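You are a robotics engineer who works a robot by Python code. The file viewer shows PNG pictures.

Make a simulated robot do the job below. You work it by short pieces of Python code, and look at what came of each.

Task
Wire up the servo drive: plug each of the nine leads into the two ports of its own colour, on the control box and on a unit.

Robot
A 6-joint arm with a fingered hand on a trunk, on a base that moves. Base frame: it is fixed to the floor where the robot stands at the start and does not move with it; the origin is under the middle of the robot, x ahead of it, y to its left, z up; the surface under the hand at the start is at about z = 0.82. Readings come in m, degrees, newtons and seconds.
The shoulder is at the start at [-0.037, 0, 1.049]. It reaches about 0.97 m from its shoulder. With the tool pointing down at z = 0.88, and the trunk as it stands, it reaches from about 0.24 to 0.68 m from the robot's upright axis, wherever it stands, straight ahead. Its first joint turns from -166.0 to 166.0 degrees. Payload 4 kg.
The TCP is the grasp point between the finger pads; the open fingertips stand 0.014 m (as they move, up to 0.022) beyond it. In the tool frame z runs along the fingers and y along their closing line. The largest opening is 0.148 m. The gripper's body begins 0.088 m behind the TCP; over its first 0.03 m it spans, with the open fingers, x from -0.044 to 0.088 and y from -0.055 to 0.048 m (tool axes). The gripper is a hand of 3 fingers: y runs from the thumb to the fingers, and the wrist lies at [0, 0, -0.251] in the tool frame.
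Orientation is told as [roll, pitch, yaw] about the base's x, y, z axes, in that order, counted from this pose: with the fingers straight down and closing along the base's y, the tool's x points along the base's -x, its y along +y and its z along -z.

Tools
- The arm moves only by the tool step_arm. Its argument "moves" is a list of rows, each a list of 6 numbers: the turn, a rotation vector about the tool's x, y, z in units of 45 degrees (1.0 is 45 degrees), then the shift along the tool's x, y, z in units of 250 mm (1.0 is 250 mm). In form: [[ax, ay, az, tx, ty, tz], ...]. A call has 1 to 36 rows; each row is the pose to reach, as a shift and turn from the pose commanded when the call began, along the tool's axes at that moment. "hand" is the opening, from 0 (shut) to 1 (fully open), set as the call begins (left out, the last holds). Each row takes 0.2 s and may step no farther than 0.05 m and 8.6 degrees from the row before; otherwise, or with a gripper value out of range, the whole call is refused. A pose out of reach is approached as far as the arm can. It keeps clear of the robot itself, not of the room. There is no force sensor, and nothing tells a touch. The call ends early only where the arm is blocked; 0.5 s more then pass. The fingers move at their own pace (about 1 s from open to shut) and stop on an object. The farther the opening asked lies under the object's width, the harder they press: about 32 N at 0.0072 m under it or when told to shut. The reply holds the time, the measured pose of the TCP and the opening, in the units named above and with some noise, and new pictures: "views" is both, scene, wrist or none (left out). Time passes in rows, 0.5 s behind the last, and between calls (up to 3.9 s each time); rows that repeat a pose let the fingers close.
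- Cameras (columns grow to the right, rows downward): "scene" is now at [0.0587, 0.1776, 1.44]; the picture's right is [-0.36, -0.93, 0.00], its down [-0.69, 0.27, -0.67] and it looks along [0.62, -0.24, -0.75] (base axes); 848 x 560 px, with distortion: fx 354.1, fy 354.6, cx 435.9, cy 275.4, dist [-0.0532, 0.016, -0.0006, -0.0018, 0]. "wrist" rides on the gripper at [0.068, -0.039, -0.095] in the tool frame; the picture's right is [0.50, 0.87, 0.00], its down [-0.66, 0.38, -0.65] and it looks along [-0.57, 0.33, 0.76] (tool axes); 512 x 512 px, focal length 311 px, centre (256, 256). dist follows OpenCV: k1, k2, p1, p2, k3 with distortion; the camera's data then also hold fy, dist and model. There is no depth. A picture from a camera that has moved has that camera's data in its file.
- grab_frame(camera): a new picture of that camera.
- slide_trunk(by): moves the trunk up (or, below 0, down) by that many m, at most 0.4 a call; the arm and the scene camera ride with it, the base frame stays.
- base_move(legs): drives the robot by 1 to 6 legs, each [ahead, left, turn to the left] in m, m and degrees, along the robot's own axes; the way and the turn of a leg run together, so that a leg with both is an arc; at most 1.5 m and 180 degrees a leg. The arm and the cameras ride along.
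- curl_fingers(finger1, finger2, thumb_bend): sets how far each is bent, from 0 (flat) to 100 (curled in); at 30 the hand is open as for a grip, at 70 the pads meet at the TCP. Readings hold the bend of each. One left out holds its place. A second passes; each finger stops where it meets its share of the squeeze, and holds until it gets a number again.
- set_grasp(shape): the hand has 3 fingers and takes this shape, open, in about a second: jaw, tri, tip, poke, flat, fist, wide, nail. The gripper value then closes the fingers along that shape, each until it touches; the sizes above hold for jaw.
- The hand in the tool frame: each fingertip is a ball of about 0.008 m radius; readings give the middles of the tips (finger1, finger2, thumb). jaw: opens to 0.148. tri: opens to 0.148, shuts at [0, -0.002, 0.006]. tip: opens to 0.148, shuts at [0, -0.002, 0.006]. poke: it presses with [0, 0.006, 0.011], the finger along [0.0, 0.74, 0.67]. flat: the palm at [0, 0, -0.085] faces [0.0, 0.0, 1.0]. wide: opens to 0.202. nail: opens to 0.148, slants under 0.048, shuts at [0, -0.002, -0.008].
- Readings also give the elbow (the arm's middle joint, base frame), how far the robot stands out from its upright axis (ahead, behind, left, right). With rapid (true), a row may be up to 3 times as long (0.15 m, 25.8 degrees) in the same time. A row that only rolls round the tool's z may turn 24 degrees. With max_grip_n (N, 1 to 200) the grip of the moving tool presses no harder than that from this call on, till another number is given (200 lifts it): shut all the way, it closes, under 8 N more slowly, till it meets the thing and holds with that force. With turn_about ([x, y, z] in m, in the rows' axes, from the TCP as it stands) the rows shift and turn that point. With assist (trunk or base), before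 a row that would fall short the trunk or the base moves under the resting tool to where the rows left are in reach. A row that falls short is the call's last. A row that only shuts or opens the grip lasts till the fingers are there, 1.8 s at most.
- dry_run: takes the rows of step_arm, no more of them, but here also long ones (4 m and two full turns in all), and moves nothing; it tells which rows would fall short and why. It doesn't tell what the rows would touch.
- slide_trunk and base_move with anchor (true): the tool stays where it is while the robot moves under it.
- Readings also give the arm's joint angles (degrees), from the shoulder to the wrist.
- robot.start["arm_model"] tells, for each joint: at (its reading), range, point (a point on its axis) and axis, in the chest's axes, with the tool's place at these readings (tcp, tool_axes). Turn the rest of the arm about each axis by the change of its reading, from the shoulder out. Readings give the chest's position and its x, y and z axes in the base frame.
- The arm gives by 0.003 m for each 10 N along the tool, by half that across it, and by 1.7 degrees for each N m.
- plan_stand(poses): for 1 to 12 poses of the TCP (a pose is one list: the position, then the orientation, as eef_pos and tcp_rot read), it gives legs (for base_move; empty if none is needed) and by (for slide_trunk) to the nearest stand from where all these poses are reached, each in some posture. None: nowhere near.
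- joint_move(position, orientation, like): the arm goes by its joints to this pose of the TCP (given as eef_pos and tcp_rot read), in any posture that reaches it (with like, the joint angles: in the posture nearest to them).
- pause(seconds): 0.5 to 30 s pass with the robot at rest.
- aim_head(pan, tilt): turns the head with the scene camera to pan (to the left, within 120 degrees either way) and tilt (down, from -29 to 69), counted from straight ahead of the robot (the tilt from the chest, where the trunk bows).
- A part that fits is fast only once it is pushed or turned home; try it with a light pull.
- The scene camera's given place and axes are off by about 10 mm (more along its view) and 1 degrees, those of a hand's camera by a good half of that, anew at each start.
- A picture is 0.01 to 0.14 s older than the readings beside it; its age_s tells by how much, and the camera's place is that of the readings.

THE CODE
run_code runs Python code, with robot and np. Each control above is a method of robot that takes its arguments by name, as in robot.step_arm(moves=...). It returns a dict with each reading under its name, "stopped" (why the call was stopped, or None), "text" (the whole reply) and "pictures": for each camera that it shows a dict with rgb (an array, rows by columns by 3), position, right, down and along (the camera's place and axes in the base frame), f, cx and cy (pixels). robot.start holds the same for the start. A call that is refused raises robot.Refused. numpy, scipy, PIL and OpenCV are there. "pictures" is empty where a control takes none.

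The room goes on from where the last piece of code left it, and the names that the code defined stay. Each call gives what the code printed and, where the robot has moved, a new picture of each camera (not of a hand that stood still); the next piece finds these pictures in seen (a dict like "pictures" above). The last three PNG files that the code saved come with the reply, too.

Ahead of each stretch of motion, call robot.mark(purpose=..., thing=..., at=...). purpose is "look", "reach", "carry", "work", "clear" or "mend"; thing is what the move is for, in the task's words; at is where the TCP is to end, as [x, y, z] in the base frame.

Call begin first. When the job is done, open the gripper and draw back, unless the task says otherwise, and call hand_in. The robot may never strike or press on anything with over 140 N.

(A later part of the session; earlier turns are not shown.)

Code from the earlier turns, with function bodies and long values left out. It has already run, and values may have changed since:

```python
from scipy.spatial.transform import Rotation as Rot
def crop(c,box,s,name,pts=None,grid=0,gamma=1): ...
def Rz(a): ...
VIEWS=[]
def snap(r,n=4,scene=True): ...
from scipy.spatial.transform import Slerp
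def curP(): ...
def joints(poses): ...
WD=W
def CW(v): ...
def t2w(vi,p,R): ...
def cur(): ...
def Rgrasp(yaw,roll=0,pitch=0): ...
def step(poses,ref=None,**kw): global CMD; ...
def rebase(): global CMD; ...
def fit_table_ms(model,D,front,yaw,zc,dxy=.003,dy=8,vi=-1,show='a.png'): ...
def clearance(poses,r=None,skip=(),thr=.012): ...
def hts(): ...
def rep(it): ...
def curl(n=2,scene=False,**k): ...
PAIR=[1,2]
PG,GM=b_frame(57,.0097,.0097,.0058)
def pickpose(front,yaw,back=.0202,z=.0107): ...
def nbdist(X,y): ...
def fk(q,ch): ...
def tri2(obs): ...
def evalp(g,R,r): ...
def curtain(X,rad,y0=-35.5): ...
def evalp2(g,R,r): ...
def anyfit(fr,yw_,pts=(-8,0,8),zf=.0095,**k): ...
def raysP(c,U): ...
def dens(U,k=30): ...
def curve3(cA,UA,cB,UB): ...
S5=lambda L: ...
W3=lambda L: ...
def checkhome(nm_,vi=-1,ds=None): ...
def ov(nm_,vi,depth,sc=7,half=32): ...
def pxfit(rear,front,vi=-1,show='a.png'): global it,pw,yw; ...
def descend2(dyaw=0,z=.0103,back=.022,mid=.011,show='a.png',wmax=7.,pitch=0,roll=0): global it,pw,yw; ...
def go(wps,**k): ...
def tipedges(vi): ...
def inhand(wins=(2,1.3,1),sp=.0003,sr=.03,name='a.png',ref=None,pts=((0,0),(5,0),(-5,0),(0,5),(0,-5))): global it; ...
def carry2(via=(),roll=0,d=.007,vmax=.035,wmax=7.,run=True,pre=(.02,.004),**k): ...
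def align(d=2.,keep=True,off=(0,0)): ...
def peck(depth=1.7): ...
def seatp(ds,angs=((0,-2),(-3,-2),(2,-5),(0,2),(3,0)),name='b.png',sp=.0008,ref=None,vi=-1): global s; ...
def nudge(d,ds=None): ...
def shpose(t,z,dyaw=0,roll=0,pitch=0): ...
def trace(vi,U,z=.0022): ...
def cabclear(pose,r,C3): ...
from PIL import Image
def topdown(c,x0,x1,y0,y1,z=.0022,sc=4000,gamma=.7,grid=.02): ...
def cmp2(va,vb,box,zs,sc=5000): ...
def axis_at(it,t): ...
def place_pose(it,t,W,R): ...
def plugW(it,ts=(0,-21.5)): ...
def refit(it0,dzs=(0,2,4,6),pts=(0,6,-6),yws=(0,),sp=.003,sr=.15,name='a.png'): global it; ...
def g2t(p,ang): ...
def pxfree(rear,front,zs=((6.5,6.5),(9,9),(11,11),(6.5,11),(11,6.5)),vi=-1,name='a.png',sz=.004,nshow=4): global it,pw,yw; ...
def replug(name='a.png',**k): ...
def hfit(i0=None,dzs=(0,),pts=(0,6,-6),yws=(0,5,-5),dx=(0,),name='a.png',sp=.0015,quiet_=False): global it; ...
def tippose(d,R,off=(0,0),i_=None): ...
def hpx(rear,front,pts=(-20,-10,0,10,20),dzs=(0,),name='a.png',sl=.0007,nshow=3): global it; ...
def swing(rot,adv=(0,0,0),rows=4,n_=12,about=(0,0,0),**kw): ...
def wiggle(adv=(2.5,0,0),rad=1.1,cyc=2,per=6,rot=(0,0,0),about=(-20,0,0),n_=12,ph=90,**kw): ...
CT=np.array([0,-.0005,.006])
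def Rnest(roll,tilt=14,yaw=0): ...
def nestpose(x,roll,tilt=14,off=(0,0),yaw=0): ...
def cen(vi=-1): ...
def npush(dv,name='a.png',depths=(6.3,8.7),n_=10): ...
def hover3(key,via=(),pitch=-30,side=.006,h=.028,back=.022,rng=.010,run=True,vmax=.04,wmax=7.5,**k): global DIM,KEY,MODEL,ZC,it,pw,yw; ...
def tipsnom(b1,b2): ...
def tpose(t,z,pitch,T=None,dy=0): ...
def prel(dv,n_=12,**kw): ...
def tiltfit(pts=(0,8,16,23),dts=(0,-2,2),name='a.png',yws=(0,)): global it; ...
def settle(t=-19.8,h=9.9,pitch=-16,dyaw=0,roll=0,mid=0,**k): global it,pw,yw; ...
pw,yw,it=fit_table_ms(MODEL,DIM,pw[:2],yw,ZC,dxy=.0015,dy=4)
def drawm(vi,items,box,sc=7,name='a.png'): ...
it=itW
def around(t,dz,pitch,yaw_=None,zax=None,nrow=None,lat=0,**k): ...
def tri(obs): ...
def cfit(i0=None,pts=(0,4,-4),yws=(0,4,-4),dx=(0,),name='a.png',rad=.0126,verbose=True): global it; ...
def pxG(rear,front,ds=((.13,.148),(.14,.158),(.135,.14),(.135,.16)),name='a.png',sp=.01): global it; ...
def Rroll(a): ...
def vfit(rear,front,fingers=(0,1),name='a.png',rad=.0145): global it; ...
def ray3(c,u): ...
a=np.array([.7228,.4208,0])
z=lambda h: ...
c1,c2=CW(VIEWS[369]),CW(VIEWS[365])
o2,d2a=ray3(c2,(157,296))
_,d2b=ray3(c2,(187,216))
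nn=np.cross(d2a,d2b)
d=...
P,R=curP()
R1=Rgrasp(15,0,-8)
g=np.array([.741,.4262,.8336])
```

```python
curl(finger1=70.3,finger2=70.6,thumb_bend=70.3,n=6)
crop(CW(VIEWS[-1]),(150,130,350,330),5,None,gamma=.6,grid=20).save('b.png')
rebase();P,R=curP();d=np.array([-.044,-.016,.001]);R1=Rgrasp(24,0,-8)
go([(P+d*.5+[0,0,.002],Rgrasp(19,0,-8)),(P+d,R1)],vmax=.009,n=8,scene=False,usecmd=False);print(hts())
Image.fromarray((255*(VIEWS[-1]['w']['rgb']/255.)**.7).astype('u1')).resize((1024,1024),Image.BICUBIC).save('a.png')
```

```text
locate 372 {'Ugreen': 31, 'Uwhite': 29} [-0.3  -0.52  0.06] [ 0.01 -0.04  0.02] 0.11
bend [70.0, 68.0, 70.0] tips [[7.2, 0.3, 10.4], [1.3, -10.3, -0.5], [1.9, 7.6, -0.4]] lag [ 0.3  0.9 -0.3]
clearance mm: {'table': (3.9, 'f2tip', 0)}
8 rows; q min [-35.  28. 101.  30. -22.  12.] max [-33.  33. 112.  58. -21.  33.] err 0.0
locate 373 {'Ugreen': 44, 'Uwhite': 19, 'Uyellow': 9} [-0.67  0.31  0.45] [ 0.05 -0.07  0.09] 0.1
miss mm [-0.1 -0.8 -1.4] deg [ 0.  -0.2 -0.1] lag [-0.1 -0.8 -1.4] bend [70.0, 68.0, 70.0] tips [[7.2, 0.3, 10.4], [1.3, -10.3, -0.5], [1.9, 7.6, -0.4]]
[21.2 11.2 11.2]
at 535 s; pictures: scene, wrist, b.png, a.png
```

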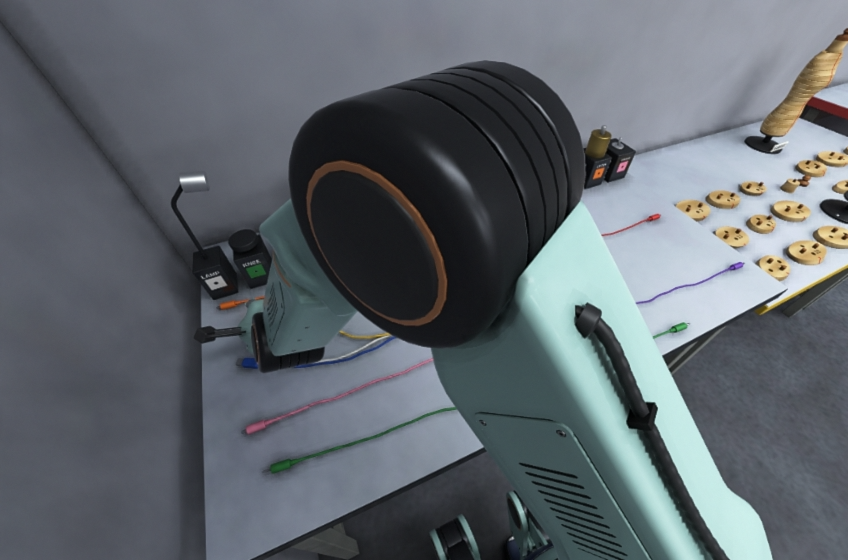

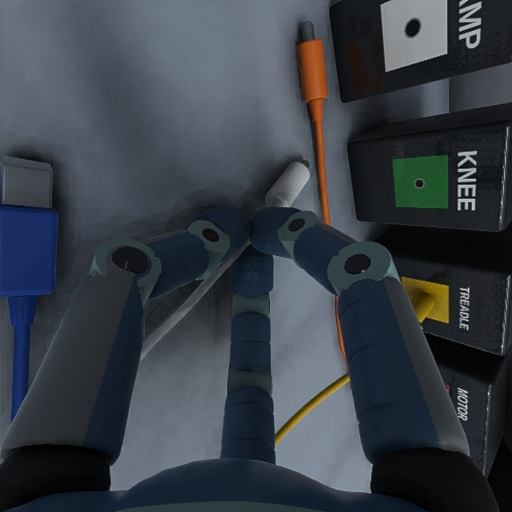

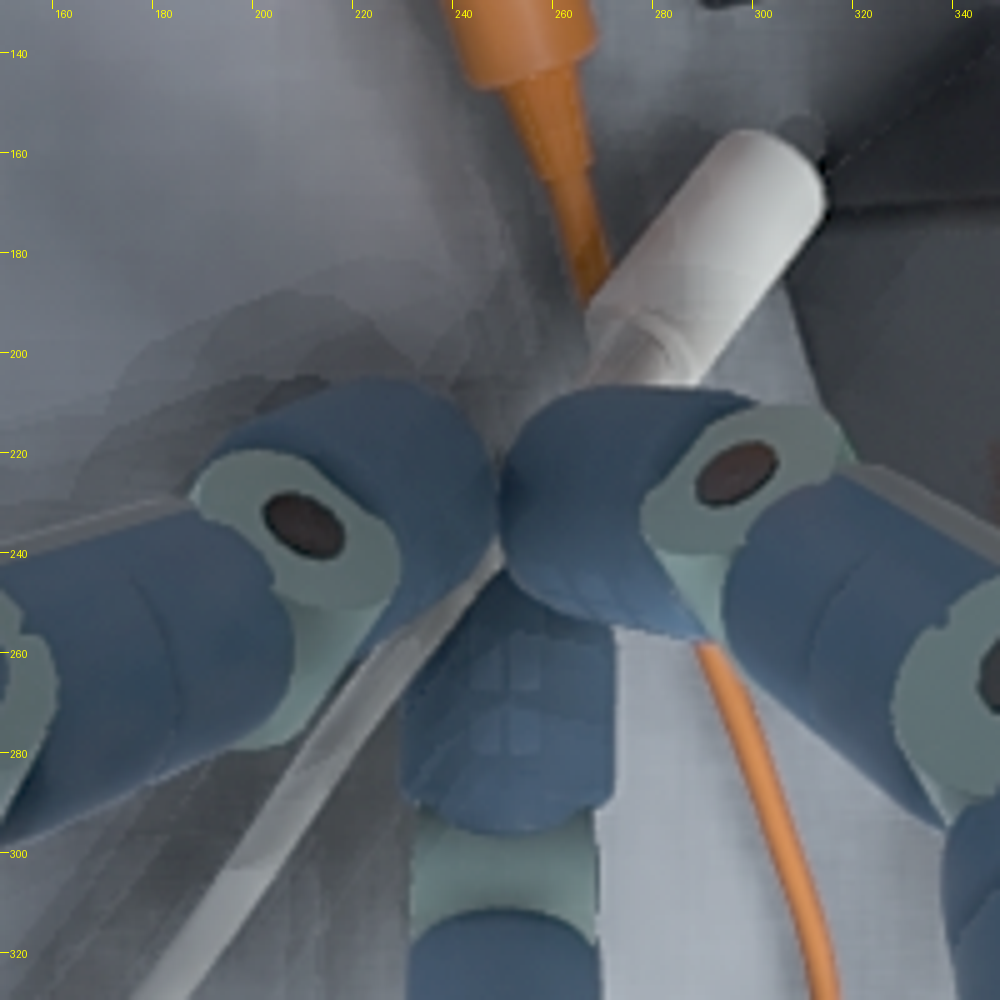

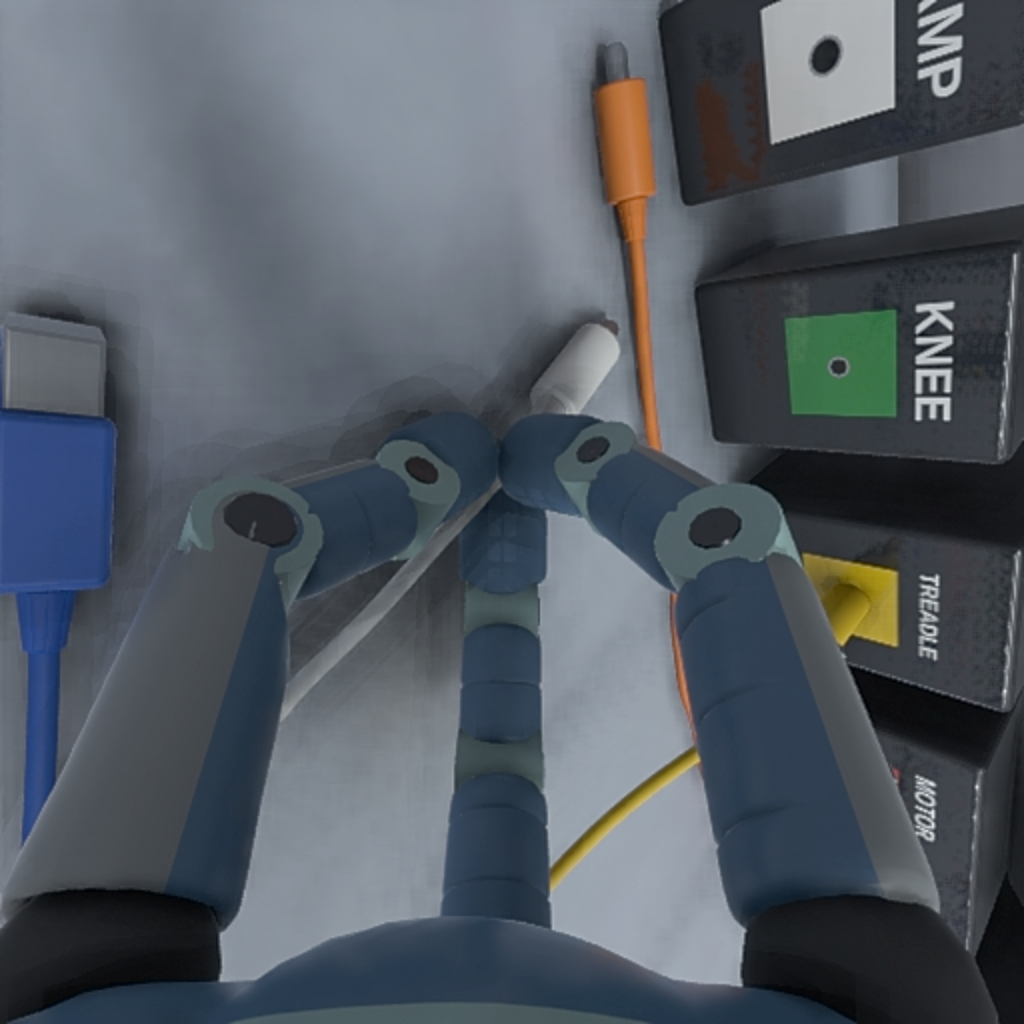

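```python
pxfree((277,201),(299,170),zs=((6.5,6.5),(8,6.5),(10,6.5)),sz=.004)
tp,tR=cur();print('nest centre',(tp+tR@CT).round(4),hts());itF=it
```

```text
58 0.09 axis [[749.4, 429.6, 6.9], [725.3, 420.5, 10.5]] [-0.2  8.1 20.7] tips h [21.2 11.2 11.2]
56 0.13 axis [[749.8, 429.9, 6.9], [726.0, 419.6, 9.0]] [-0.1  4.6 23.3] tips h [21.2 11.2 11.2]
54 0.1 axis [[748.9, 430.2, 7.8], [725.3, 419.3, 9.1]] [-0.1  2.8 24.8] tips h [21.2 11.2 11.2]
373 G [55.7 -3.5  2.6] [ 0.3  0.3 -3.1] n 67 sc 58 med 0.09 f1,f2,th in plug [[-48.7, 1.1, 7.6], [-54.0, -9.8, -3.3], [-54.3, 8.1, -3.3]]
nest centre [0.6999 0.4119 0.8363] [21.2 11.2 11.2]
at 535 s; pictures: a.png
```

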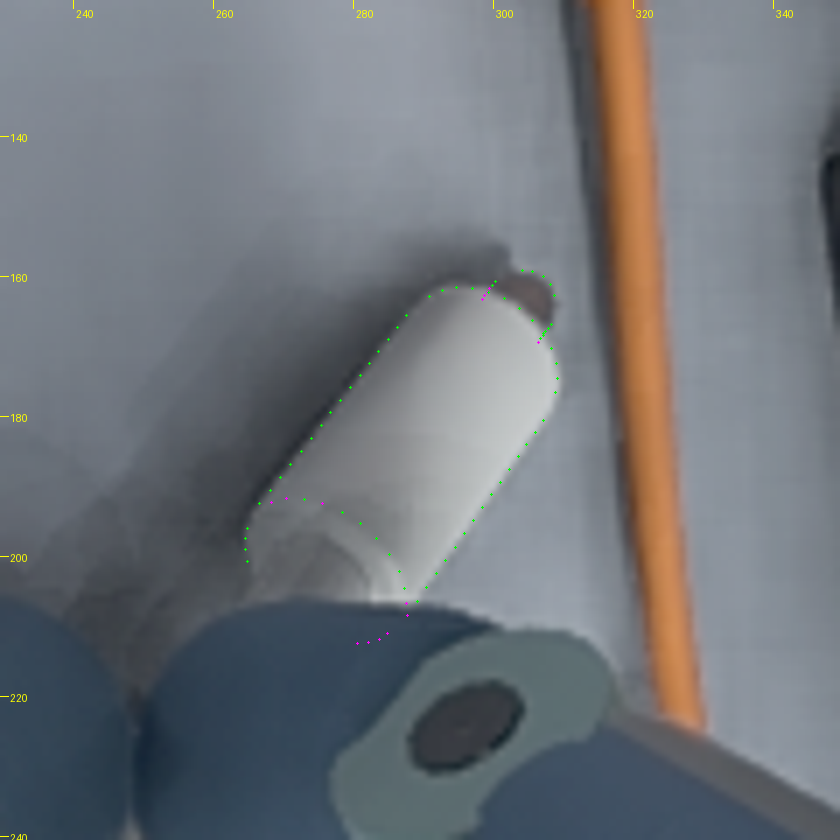

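```python
curl(finger1=68.4,finger2=68.4,thumb_bend=68.4,n=4)
rebase();tp,tR=cur();c0=tp+tR@CT;p,Q=t2w(it['vi'],it['p'],it['R']);c1=p+Q[:,0]*-.0325;c1[2]=.821+.0165
R0=curP()[1];R1=Rgrasp(21,0,0);sl=Slerp([0,1],Rot.from_matrix([R0,R1]))
robot.mark(purpose='reach',thing='white lead plug',at=[float(x) for x in c1])
W=[(c0+(c1-c0)*f+sl(f).as_matrix()@(PG-CT),sl(f).as_matrix()) for f in(.5,1)]
go(W,vmax=.006,n=10,scene=False,usecmd=False);print(hts())
crop(CW(VIEWS[-1]),(170,140,340,310),6,None,gamma=.6,grid=20).save('b.png');replug(sz=.006)
```

```text
locate 374 {'Ugreen': 44, 'Uwhite': 19} [-0.69  0.31  0.34] [ 0.03 -0.05  0.06] 0.09
bend [68.0, 68.0, 68.0] tips [[9.5, -0.4, 13.9], [-0.7, -10.2, -0.8], [-1.5, 9.2, -0.3]] lag [ 0.  -0.8 -1.4]
clearance mm: {'table': (3.3, 'f2tip', 0)}
6 rows; q min [-34.  28. 112.  26. -33.  34.] max [-33.  32. 112.  29. -22.  39.] err 0.0
locate 375 {'Ugreen': 44, 'Uwhite': 26} [ 0.18  1.03 -0.05] [ 0.04 -0.03 -0.  ] 0.1
miss mm [-0.5 -0.6  1.9] deg [-0.2  0.4  0.3] lag [-0.5 -0.6  1.9] bend [68.0, 68.0, 68.0] tips [[9.5, -0.4, 13.9], [-0.7, -10.2, -0.8], [-1.5, 9.2, -0.3]]
[28.6 14.  14.4]
21 0.37 axis [[756.5, 427.0, -0.4], [731.7, 420.2, 3.3]] [-0.6  8.4 15.2] tips h [28.6 14.  14.4]
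19 0.28 axis [[750.4, 429.3, 4.7], [726.0, 422.4, 10.4]] [-0.6 12.8 15.6] tips h [28.6 14.  14.4]
19 0.26 axis [[752.5, 429.8, 5.1], [729.3, 418.4, 7.4]] [ 0.6  5.  26.1] tips h [28.6 14.  14.4]
375 G [ 41.3  -4.6 -14.8] [-0.5  7.9 -6.1] n 36 sc 21 med 0.37 f1,f2,th in plug [[-35.7, 0.6, 24.0], [-42.7, -10.1, 8.1], [-45.6, 9.1, 8.4]]
at 538 s; pictures: scene, wrist, b.png, a.png
```

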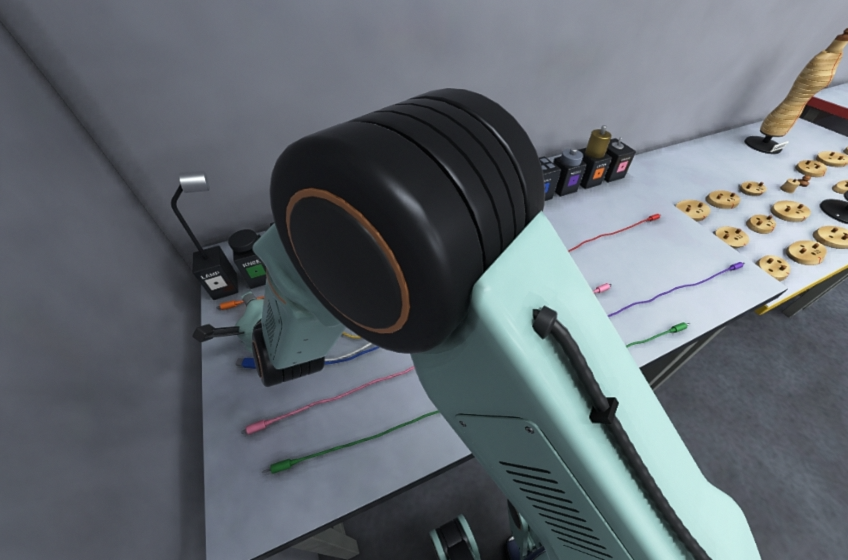

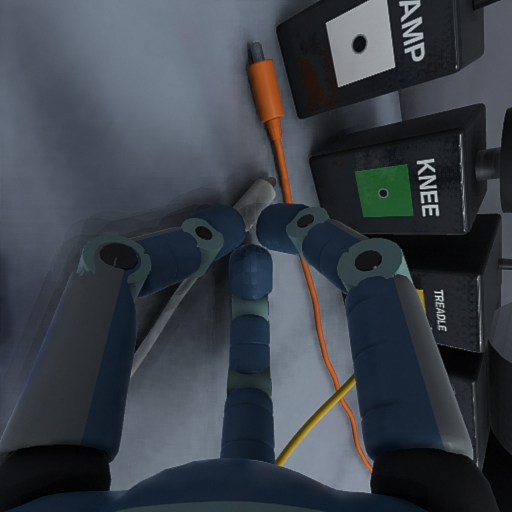

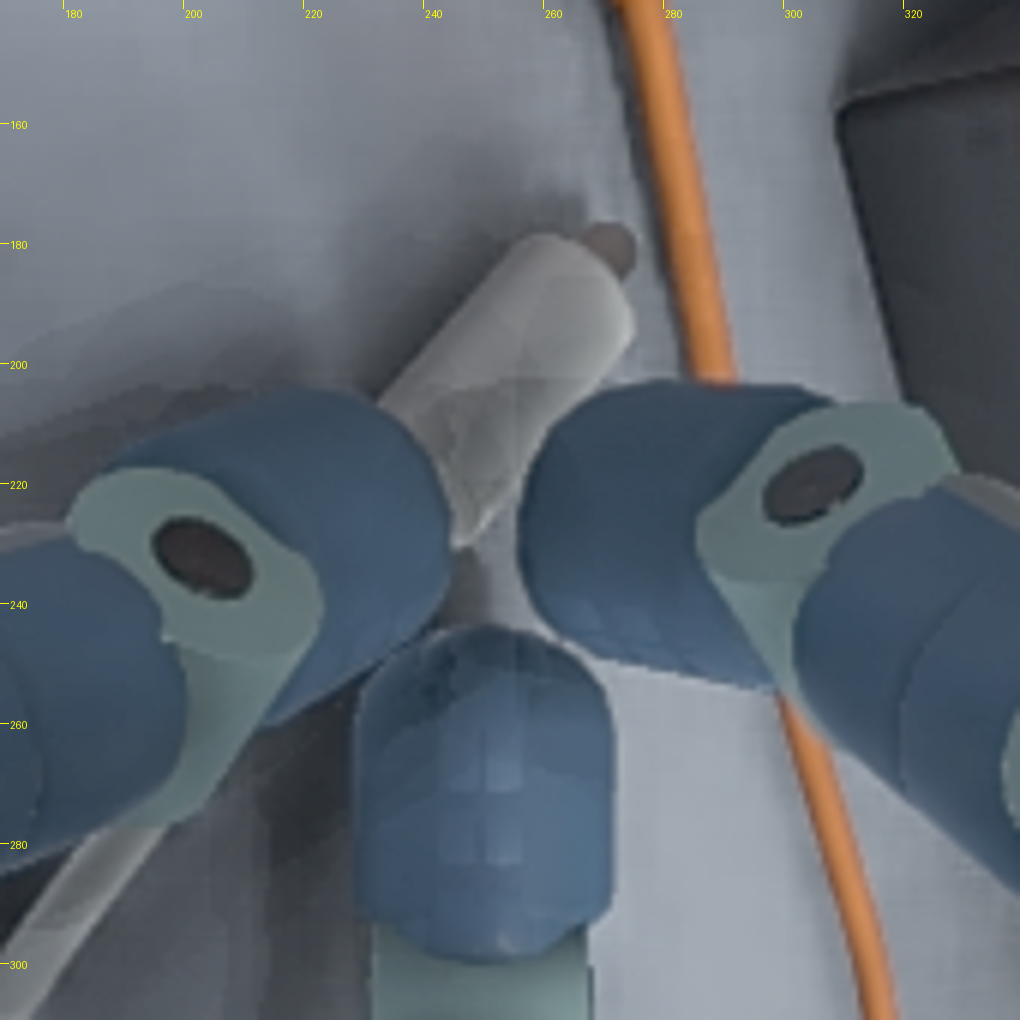

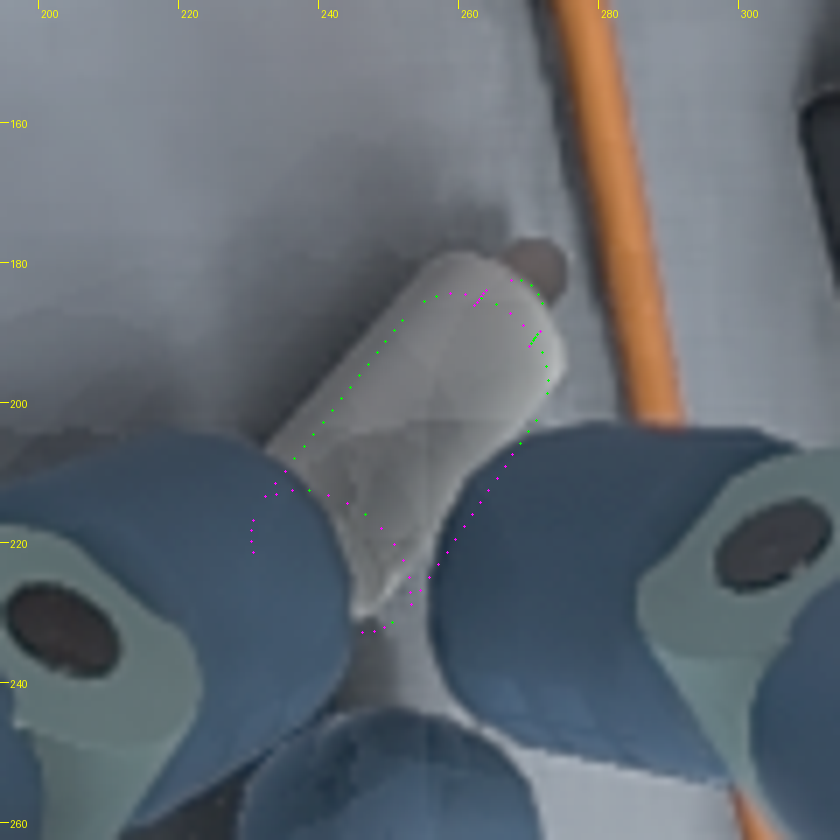

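```python
pxfit((238,222),(264,189))
curl(finger1=62,finger2=64.8,thumb_bend=64.8,n=10)
pw,yw,it=fit_table_ms(MODEL,DIM,pw[:2],yw,ZC,dxy=.0015,dy=4,show='a.png');rep(it);print(hts())
rebase();R=Rgrasp(yw,0,-12);clearance([(pickpose(pw,yw,.0165,.012)[0],R)],thr=.02);print(joints([(pickpose(pw,yw,.0165,.012)[0],R)])[0].round(0))
```

```text
on table [0.7517 0.4309 0.8275] 17.4 scores [48, 48, 47, 48, 47, 48, 47] sd [0.19 0.11] 0.3
[-51.4 -48.3 -38.6] 14.7
locate 376 {'Ugreen': 31, 'Uwhite': 26} [ 0.16  1.04 -0.  ] [ 0.04 -0.02 -0.01] 0.1
bend [62.0, 64.0, 64.0] tips [[14.9, 1.0, 23.0], [-2.8, -17.3, -4.3], [-2.1, 17.1, -4.1]] lag [-0.7 -0.6  1.7]
on table [0.7518 0.431  0.8275] 17.5 scores [63, 63, 63, 63, 63, 63, 63] sd [0.17 0.11] 0.3
376 G [38.5  0.8 -7.6] [ 0.1 -0.3 -3.9] n 77 sc 63 med 0.12 f1,f2,th in plug [[-23.4, -1.3, 30.8], [-40.0, -20.8, 3.6], [-41.6, 13.6, 3.7]]
[37.3 10.2 10.4]
clearance mm: {'table': (0.4, 'f2tip', 0)}
[[-35.  33.  99.  70. -17.  -2.]]
at 539 s; pictures: scene, wrist, a.png
```

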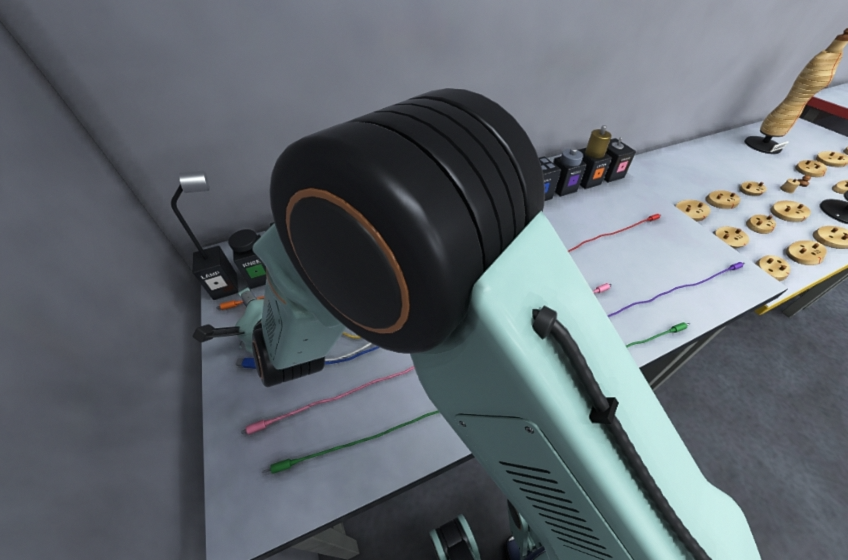

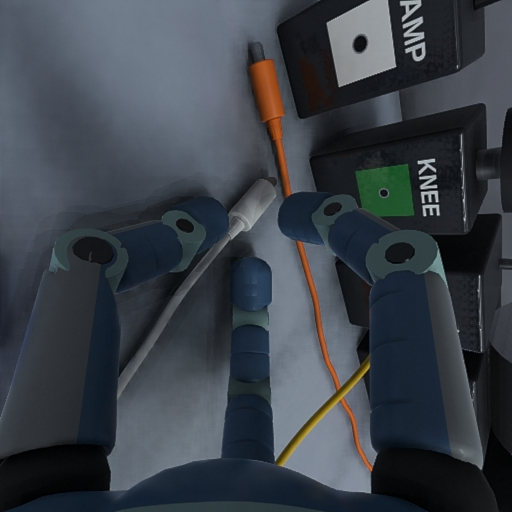

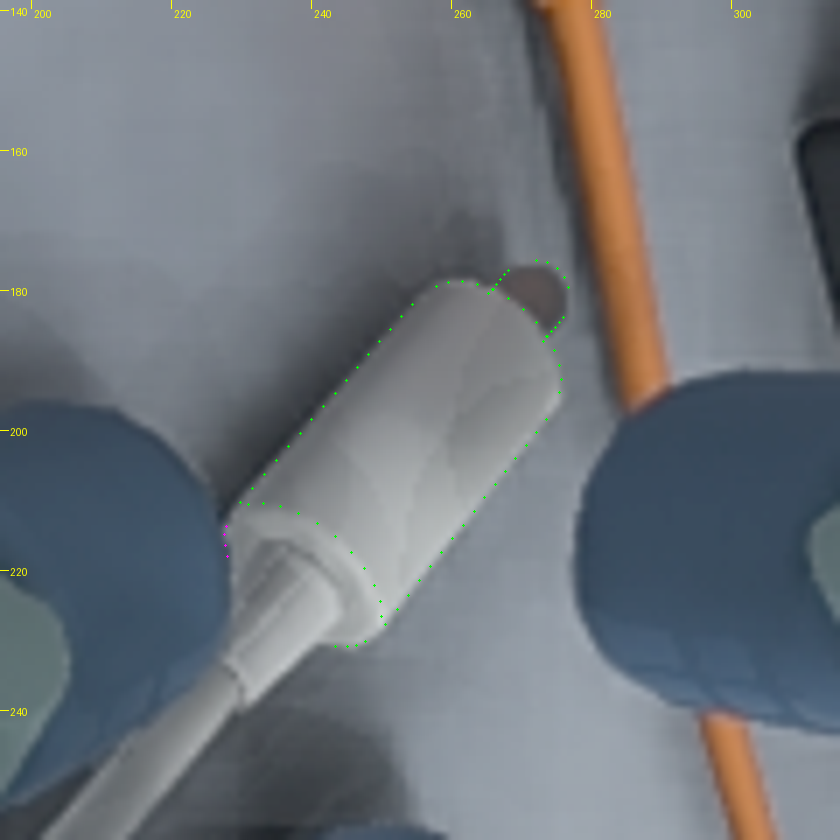

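```python
def settle2(ts,pitch,dyaw=0,roll=0,vmax=.007,**k):
    """pair's middle through the (t,h) points along the lying plug"""
    global pw,yw,it
    rebase();T=np.array(VIEWS[-1]['r']['fingertips'])[PAIR].mean(0);a=GM@(T-PG);a[1]=0;R=Rgrasp(yw+dyaw,roll,pitch)
    W=[(np.r_[pw[:2],WD['zt']]+Rz(yw)@np.array([t,0,h])/1000-R@GM.T@a,R) for t,h in ts]
    go(W,vmax=vmax,wmax=5.,n=10,scene=False,usecmd=False,**k)
    pw,yw,it=fit_table_ms(MODEL,DIM,pw[:2],yw,ZC,dxy=.0015,dy=4,show='a.png');rep(it);print('heights',hts())
robot.mark(purpose='reach',thing='white lead plug',at=[float(x) for x in pickpose(pw,yw)[0]])
settle2([(-34,11.5),(-19.5,9.6)],-4)
```

```text
clearance mm: {'table': (1.5, 'f2tip', 5)}
6 rows; q min [-35.  31. 105.  28. -31.  26.] max [-34.  33. 111.  42. -26.  37.] err 0.0
locate 377 {'Ugreen': 17, 'Uwhite': 31} [ 0.52 -0.46  0.82] [0.02 0.02 0.01] 0.1
miss mm [-0.2  0.6 -1.1] deg [ 0.3 -0.3 -0.3] lag [-0.2  0.6 -1.1] bend [62.0, 64.0, 64.0] tips [[14.9, 1.0, 23.0], [-2.8, -17.3, -4.3], [-2.1, 17.1, -4.1]]
on table [0.7516 0.4309 0.8275] 17.3 scores [63, 63, 63, 63, 63, 63, 63] sd [0.11 0.11] 0.3
377 G [16.9 -0.5 -4.9] [-0.2 -3.5  0.2] n 74 sc 63 med 0.2 f1,f2,th in plug [[-0.2, 1.4, 28.0], [-19.6, -16.7, 1.8], [-18.8, 17.7, 2.0]]
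heights [34.4  8.3  8.6]
at 540 s; pictures: scene, wrist, a.png
```

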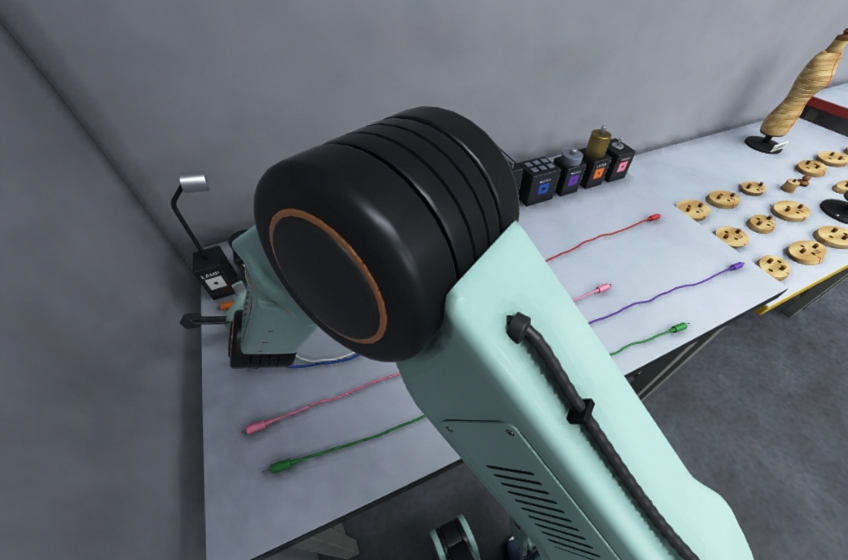

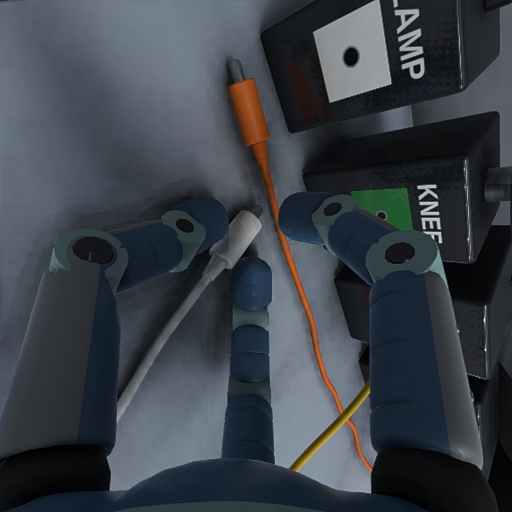

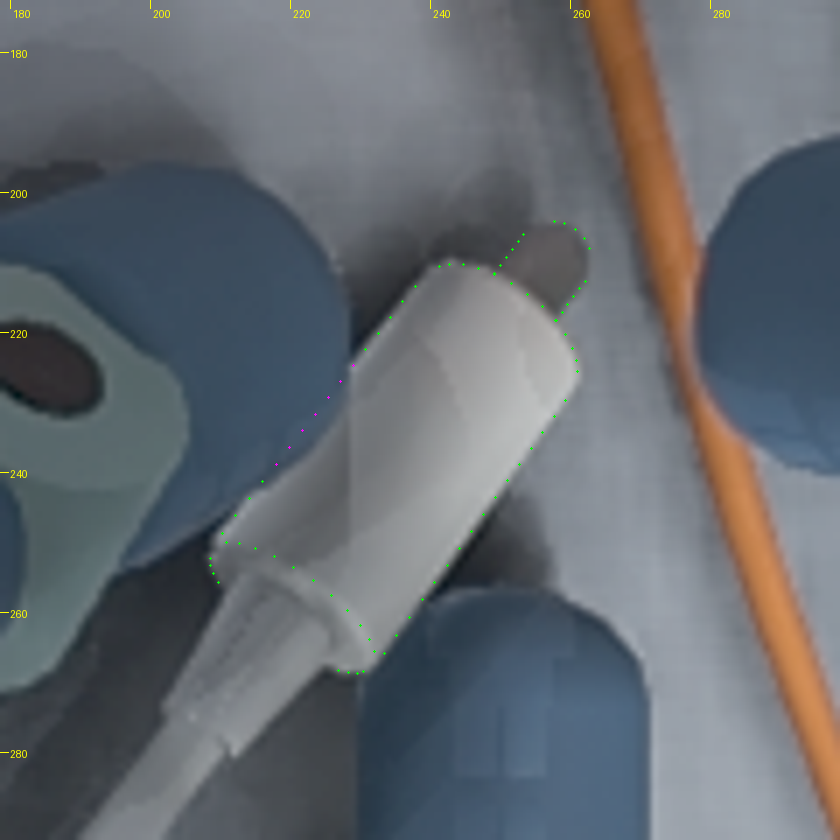

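```python
def pinch2(num=67.1,f1=62,low=8.3):
    global pw,yw,it
    T=(np.array(VIEWS[-1]['r']['fingertips'])-it['p'])@it['R']*1000;e=np.clip((T[1,1]+T[2,1])/2,-1.5,1.5)/1.62*.8
    curl(finger1=f1,finger2=num-e,thumb_bend=num+e,n=6);h=hts();print(h)
    pw,yw,it=fit_table_ms(MODEL,DIM,pw[:2],yw,ZC,dxy=.0015,dy=4);rep(it)
    dz=min(3.2,h[1:].mean()-low)
    prel([(0,0,-dz/2),(0,0,-dz)],n_=8)
    pw,yw,it=fit_table_ms(MODEL,DIM,pw[:2],yw,ZC,dxy=.0015,dy=4,show='a.png');rep(it);print(VIEWS[-1]['r']['bend'])
pinch2()
```

```text
locate 378 {'Ugreen': 17, 'Uwhite': 31} [ 0.47 -0.46  0.81] [0.02 0.02 0.01] 0.09
bend [62.0, 66.0, 67.0] tips [[14.9, 1.0, 23.0], [-1.6, -13.4, -1.8], [-0.9, 12.6, -1.5]] lag [-0.2  0.5 -1.3]
[34.3 10.6 11. ]
on table [0.7523 0.4301 0.8275] 15.9 scores [43, 43, 43, 43, 43, 43, 43] sd [0.14 0.12] 0.4
378 G [17.4 -1.4 -4.8] [-0.1 -3.5 -1.3] n 53 sc 43 med 0.18 f1,f2,th in plug [[-0.8, 2.3, 27.9], [-18.5, -12.5, 4.1], [-18.4, 13.6, 4.4]]
moved [-0.5  0.2 -1.5] asked [ 0.   0.  -2.5] h [32.9  9.6 10. ]
on table [0.7513 0.4308 0.8275] 18.1 scores [42, 42, 42, 42, 42, 42, 42] sd [0.13 0.12] 0.4
379 G [17.1 -0.7 -3.4] [-0.3 -3.4  0.8] n 51 sc 42 med 0.17 f1,f2,th in plug [[-0.6, 1.6, 26.5], [-17.5, -11.9, 3.2], [-18.3, 12.1, 3.5]]
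[62.0, 66.0, 66.0]
at 542 s; pictures: scene, wrist, a.png
```

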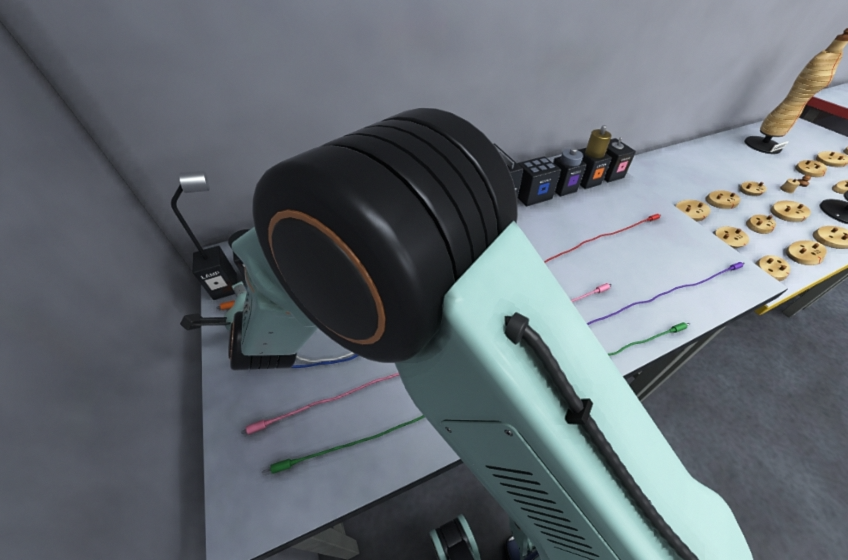

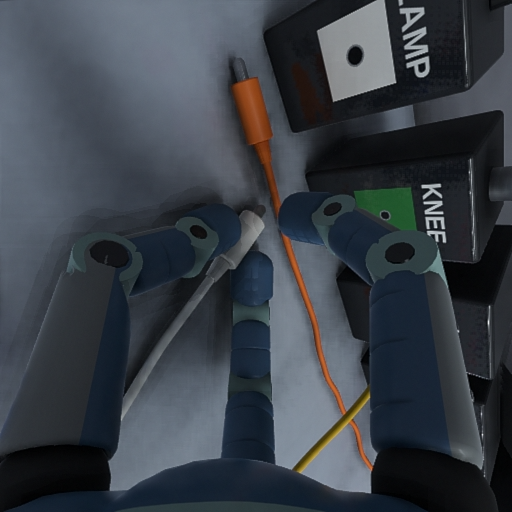

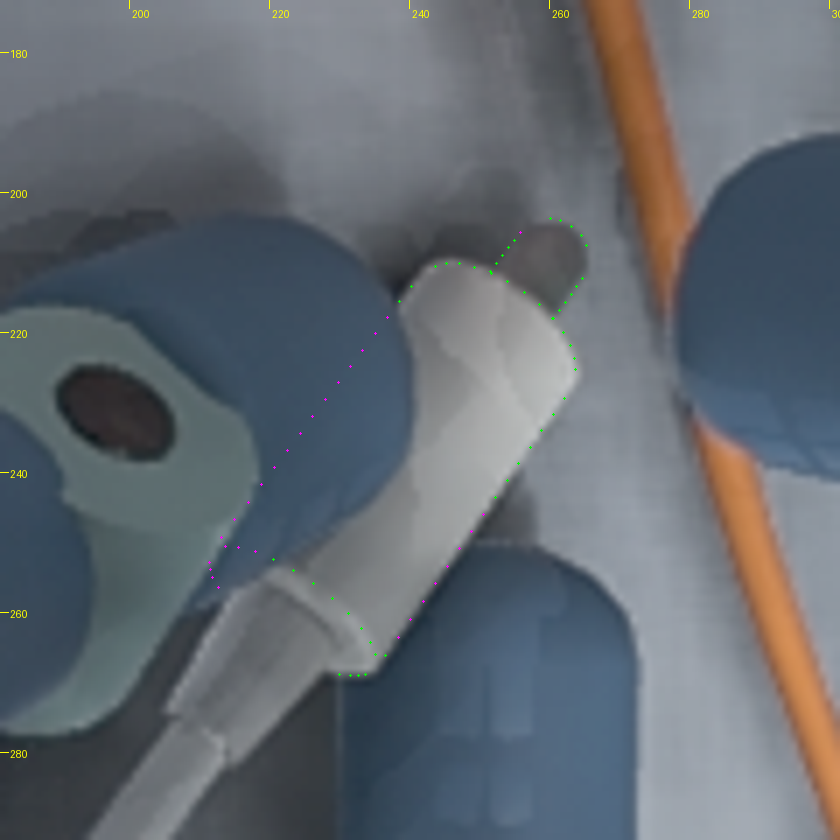

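```python
itT=it;rebase();P,R=curP();R1=Rgrasp(27,0,-6)
g=place_pose(it,-19.5,np.array([.7752,.4150,.821+.0135]),R1)
robot.mark(purpose='carry',thing='white lead plug',at=[float(x) for x in g[0]])
go([(P+[.002,0,.009],R),(g[0]+[-.008,0,.007],R1),g],vmax=.010,n=10,scene=False,usecmd=False)
hfit();plugW(it,(0,-19.5,-35));topdown(CW(VIEWS[-1]),.72,.81,.37,.48,z=.003,sc=7000).save('b.png')
```

```text
clearance mm: {'unit': (3.1, 'f1tip', 7), 'table': (3.8, 'f2tip', 0)}
8 rows; q min [-35.  32.  97.  16. -27.  26.] max [-28.  34. 105.  42. -13.  41.] err 0.0
locate 380 {'Ugreen': 14, 'Uwhite': 32, 'Uyellow': 5} [ 1.64 -0.56  0.03] [ 0.05  0.   -0.01] 0.12
miss mm [0.  0.7 0.1] deg [ 0.1  0.2 -0.2] lag [0.  0.7 0.1] bend [62.0, 66.0, 66.0] tips [[14.9, 1.0, 23.0], [-1.4, -12.8, -2.3], [-1.3, 12.4, -0.9]]
[43, 29, 25, 33, 21, 43, 43, 43, 19]
380 G [16.8 -0.3 -3.3] [-0.2 -4.8  0.3] n 50 sc 44 med 0.12 f1,f2,th in plug [[0.3, 1.2, 26.4], [-18.1, -12.4, 2.5], [-17.8, 12.7, 4.0]]
tip vs Uwhite (in, left, up) mm [ -3.44 -52.51 -32.48] angles [-0.   1.3 24.4]
axis [[792.0, 425.0, 12.8], [774.6, 416.1, 13.2], [760.9, 409.1, 13.6]] [-0.   1.3 27.1] tips h [39.1 15.7 17.2]
at 544 s; pictures: scene, wrist, a.png, b.png
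```

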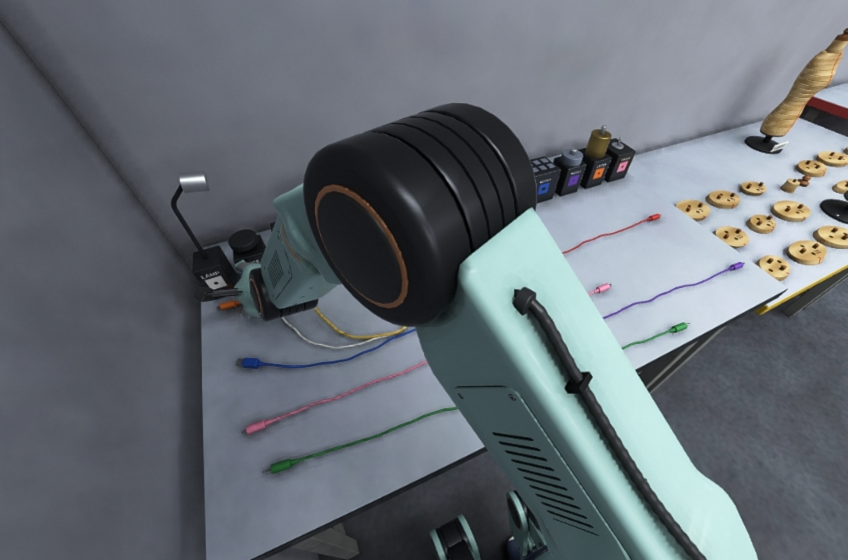

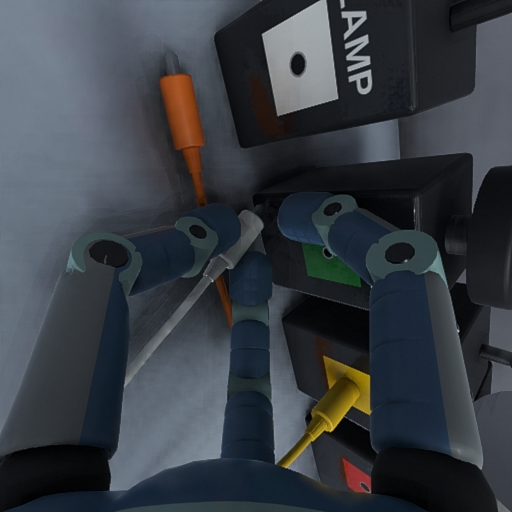

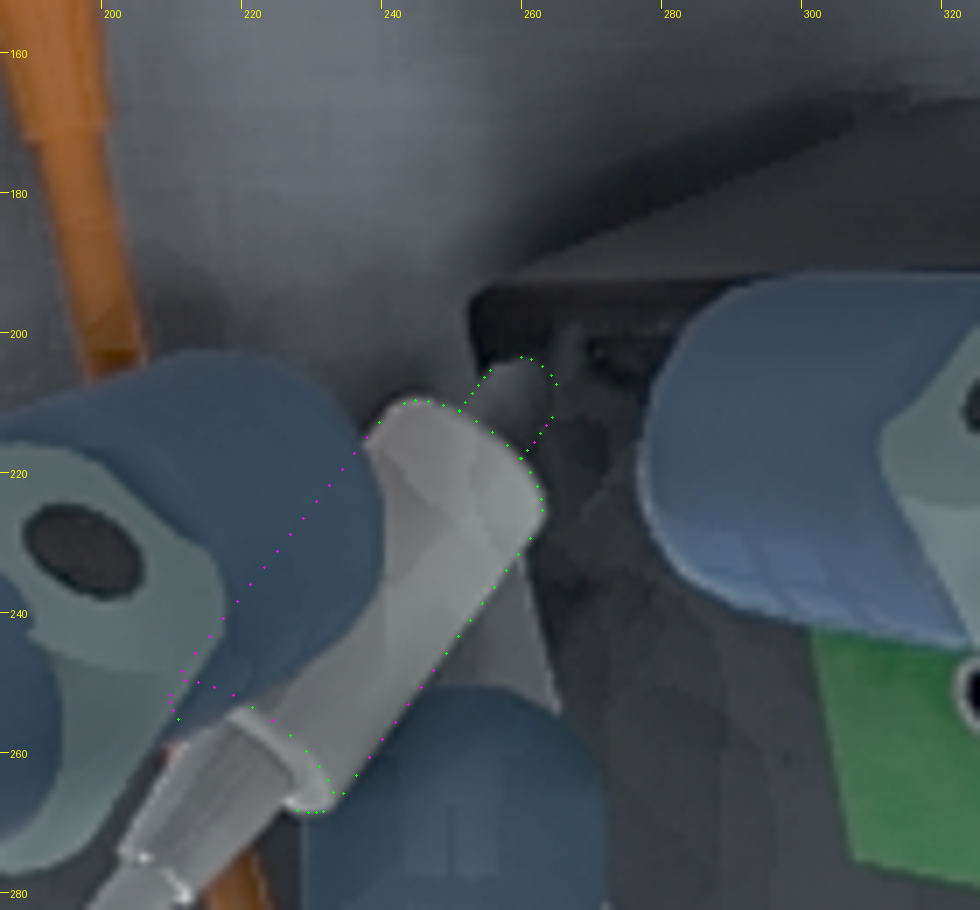

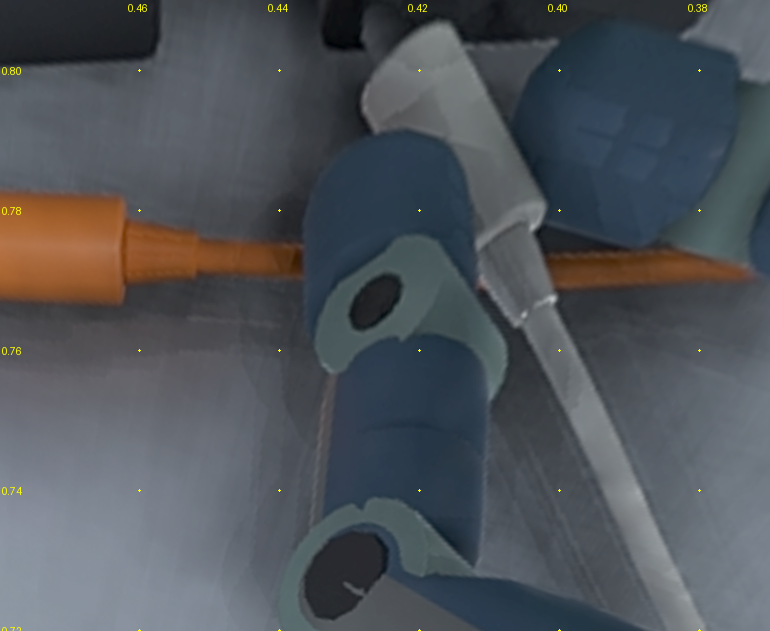

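```python
rebase();P,R=curP();u=Rz(27)[:,0]
r=step([(P-u*.003,R),(P-u*.0045+[0,0,-.001],R)]);snap(r,2,False)
curl(finger1=63,finger2=65,thumb_bend=65,n=10);print(hts())
crop(CW(VIEWS[-1]),(160,150,330,320),6,None,gamma=.6,grid=20).save('b.png')
pxfree((222,255),(250,217),zs=((12,6.5),(11,11),(13,8)),sz=.004)
```

```text
locate 382 {'Ugreen': 7, 'Uwhite': 29, 'Uyellow': 1} [1.04 0.37 0.59] [ 0.06  0.01 -0.01] 0.13
bend [63.0, 65.0, 65.0] tips [[14.1, -0.6, 21.9], [-1.9, -15.0, -2.9], [-2.1, 14.9, -3.0]] lag [0.3 1.1 0.2]
[37.4 14.4 14.4]
23 0.24 axis [[787.6, 424.7, 9.8], [765.2, 411.4, 10.3]] [ 0.   1.2 30.7] tips h [37.4 14.4 14.4]
20 0.24 axis [[785.6, 425.6, 14.1], [761.9, 417.8, 21.5]] [-0.9 16.6 18. ] tips h [37.4 14.4 14.4]
18 0.31 axis [[791.7, 423.6, 7.5], [768.1, 414.3, 13.4]] [-0.  13.1 21.4] tips h [37.4 14.4 14.4]
382 G [16.7  0.6 -5.6] [-0.5 -4.9  4. ] n 36 sc 23 med 0.24 f1,f2,th in plug [[-0.3, -1.2, 27.6], [-19.4, -14.3, 4.2], [-17.5, 15.6, 4.2]]
at 547 s; pictures: scene, wrist, b.png, a.png
```

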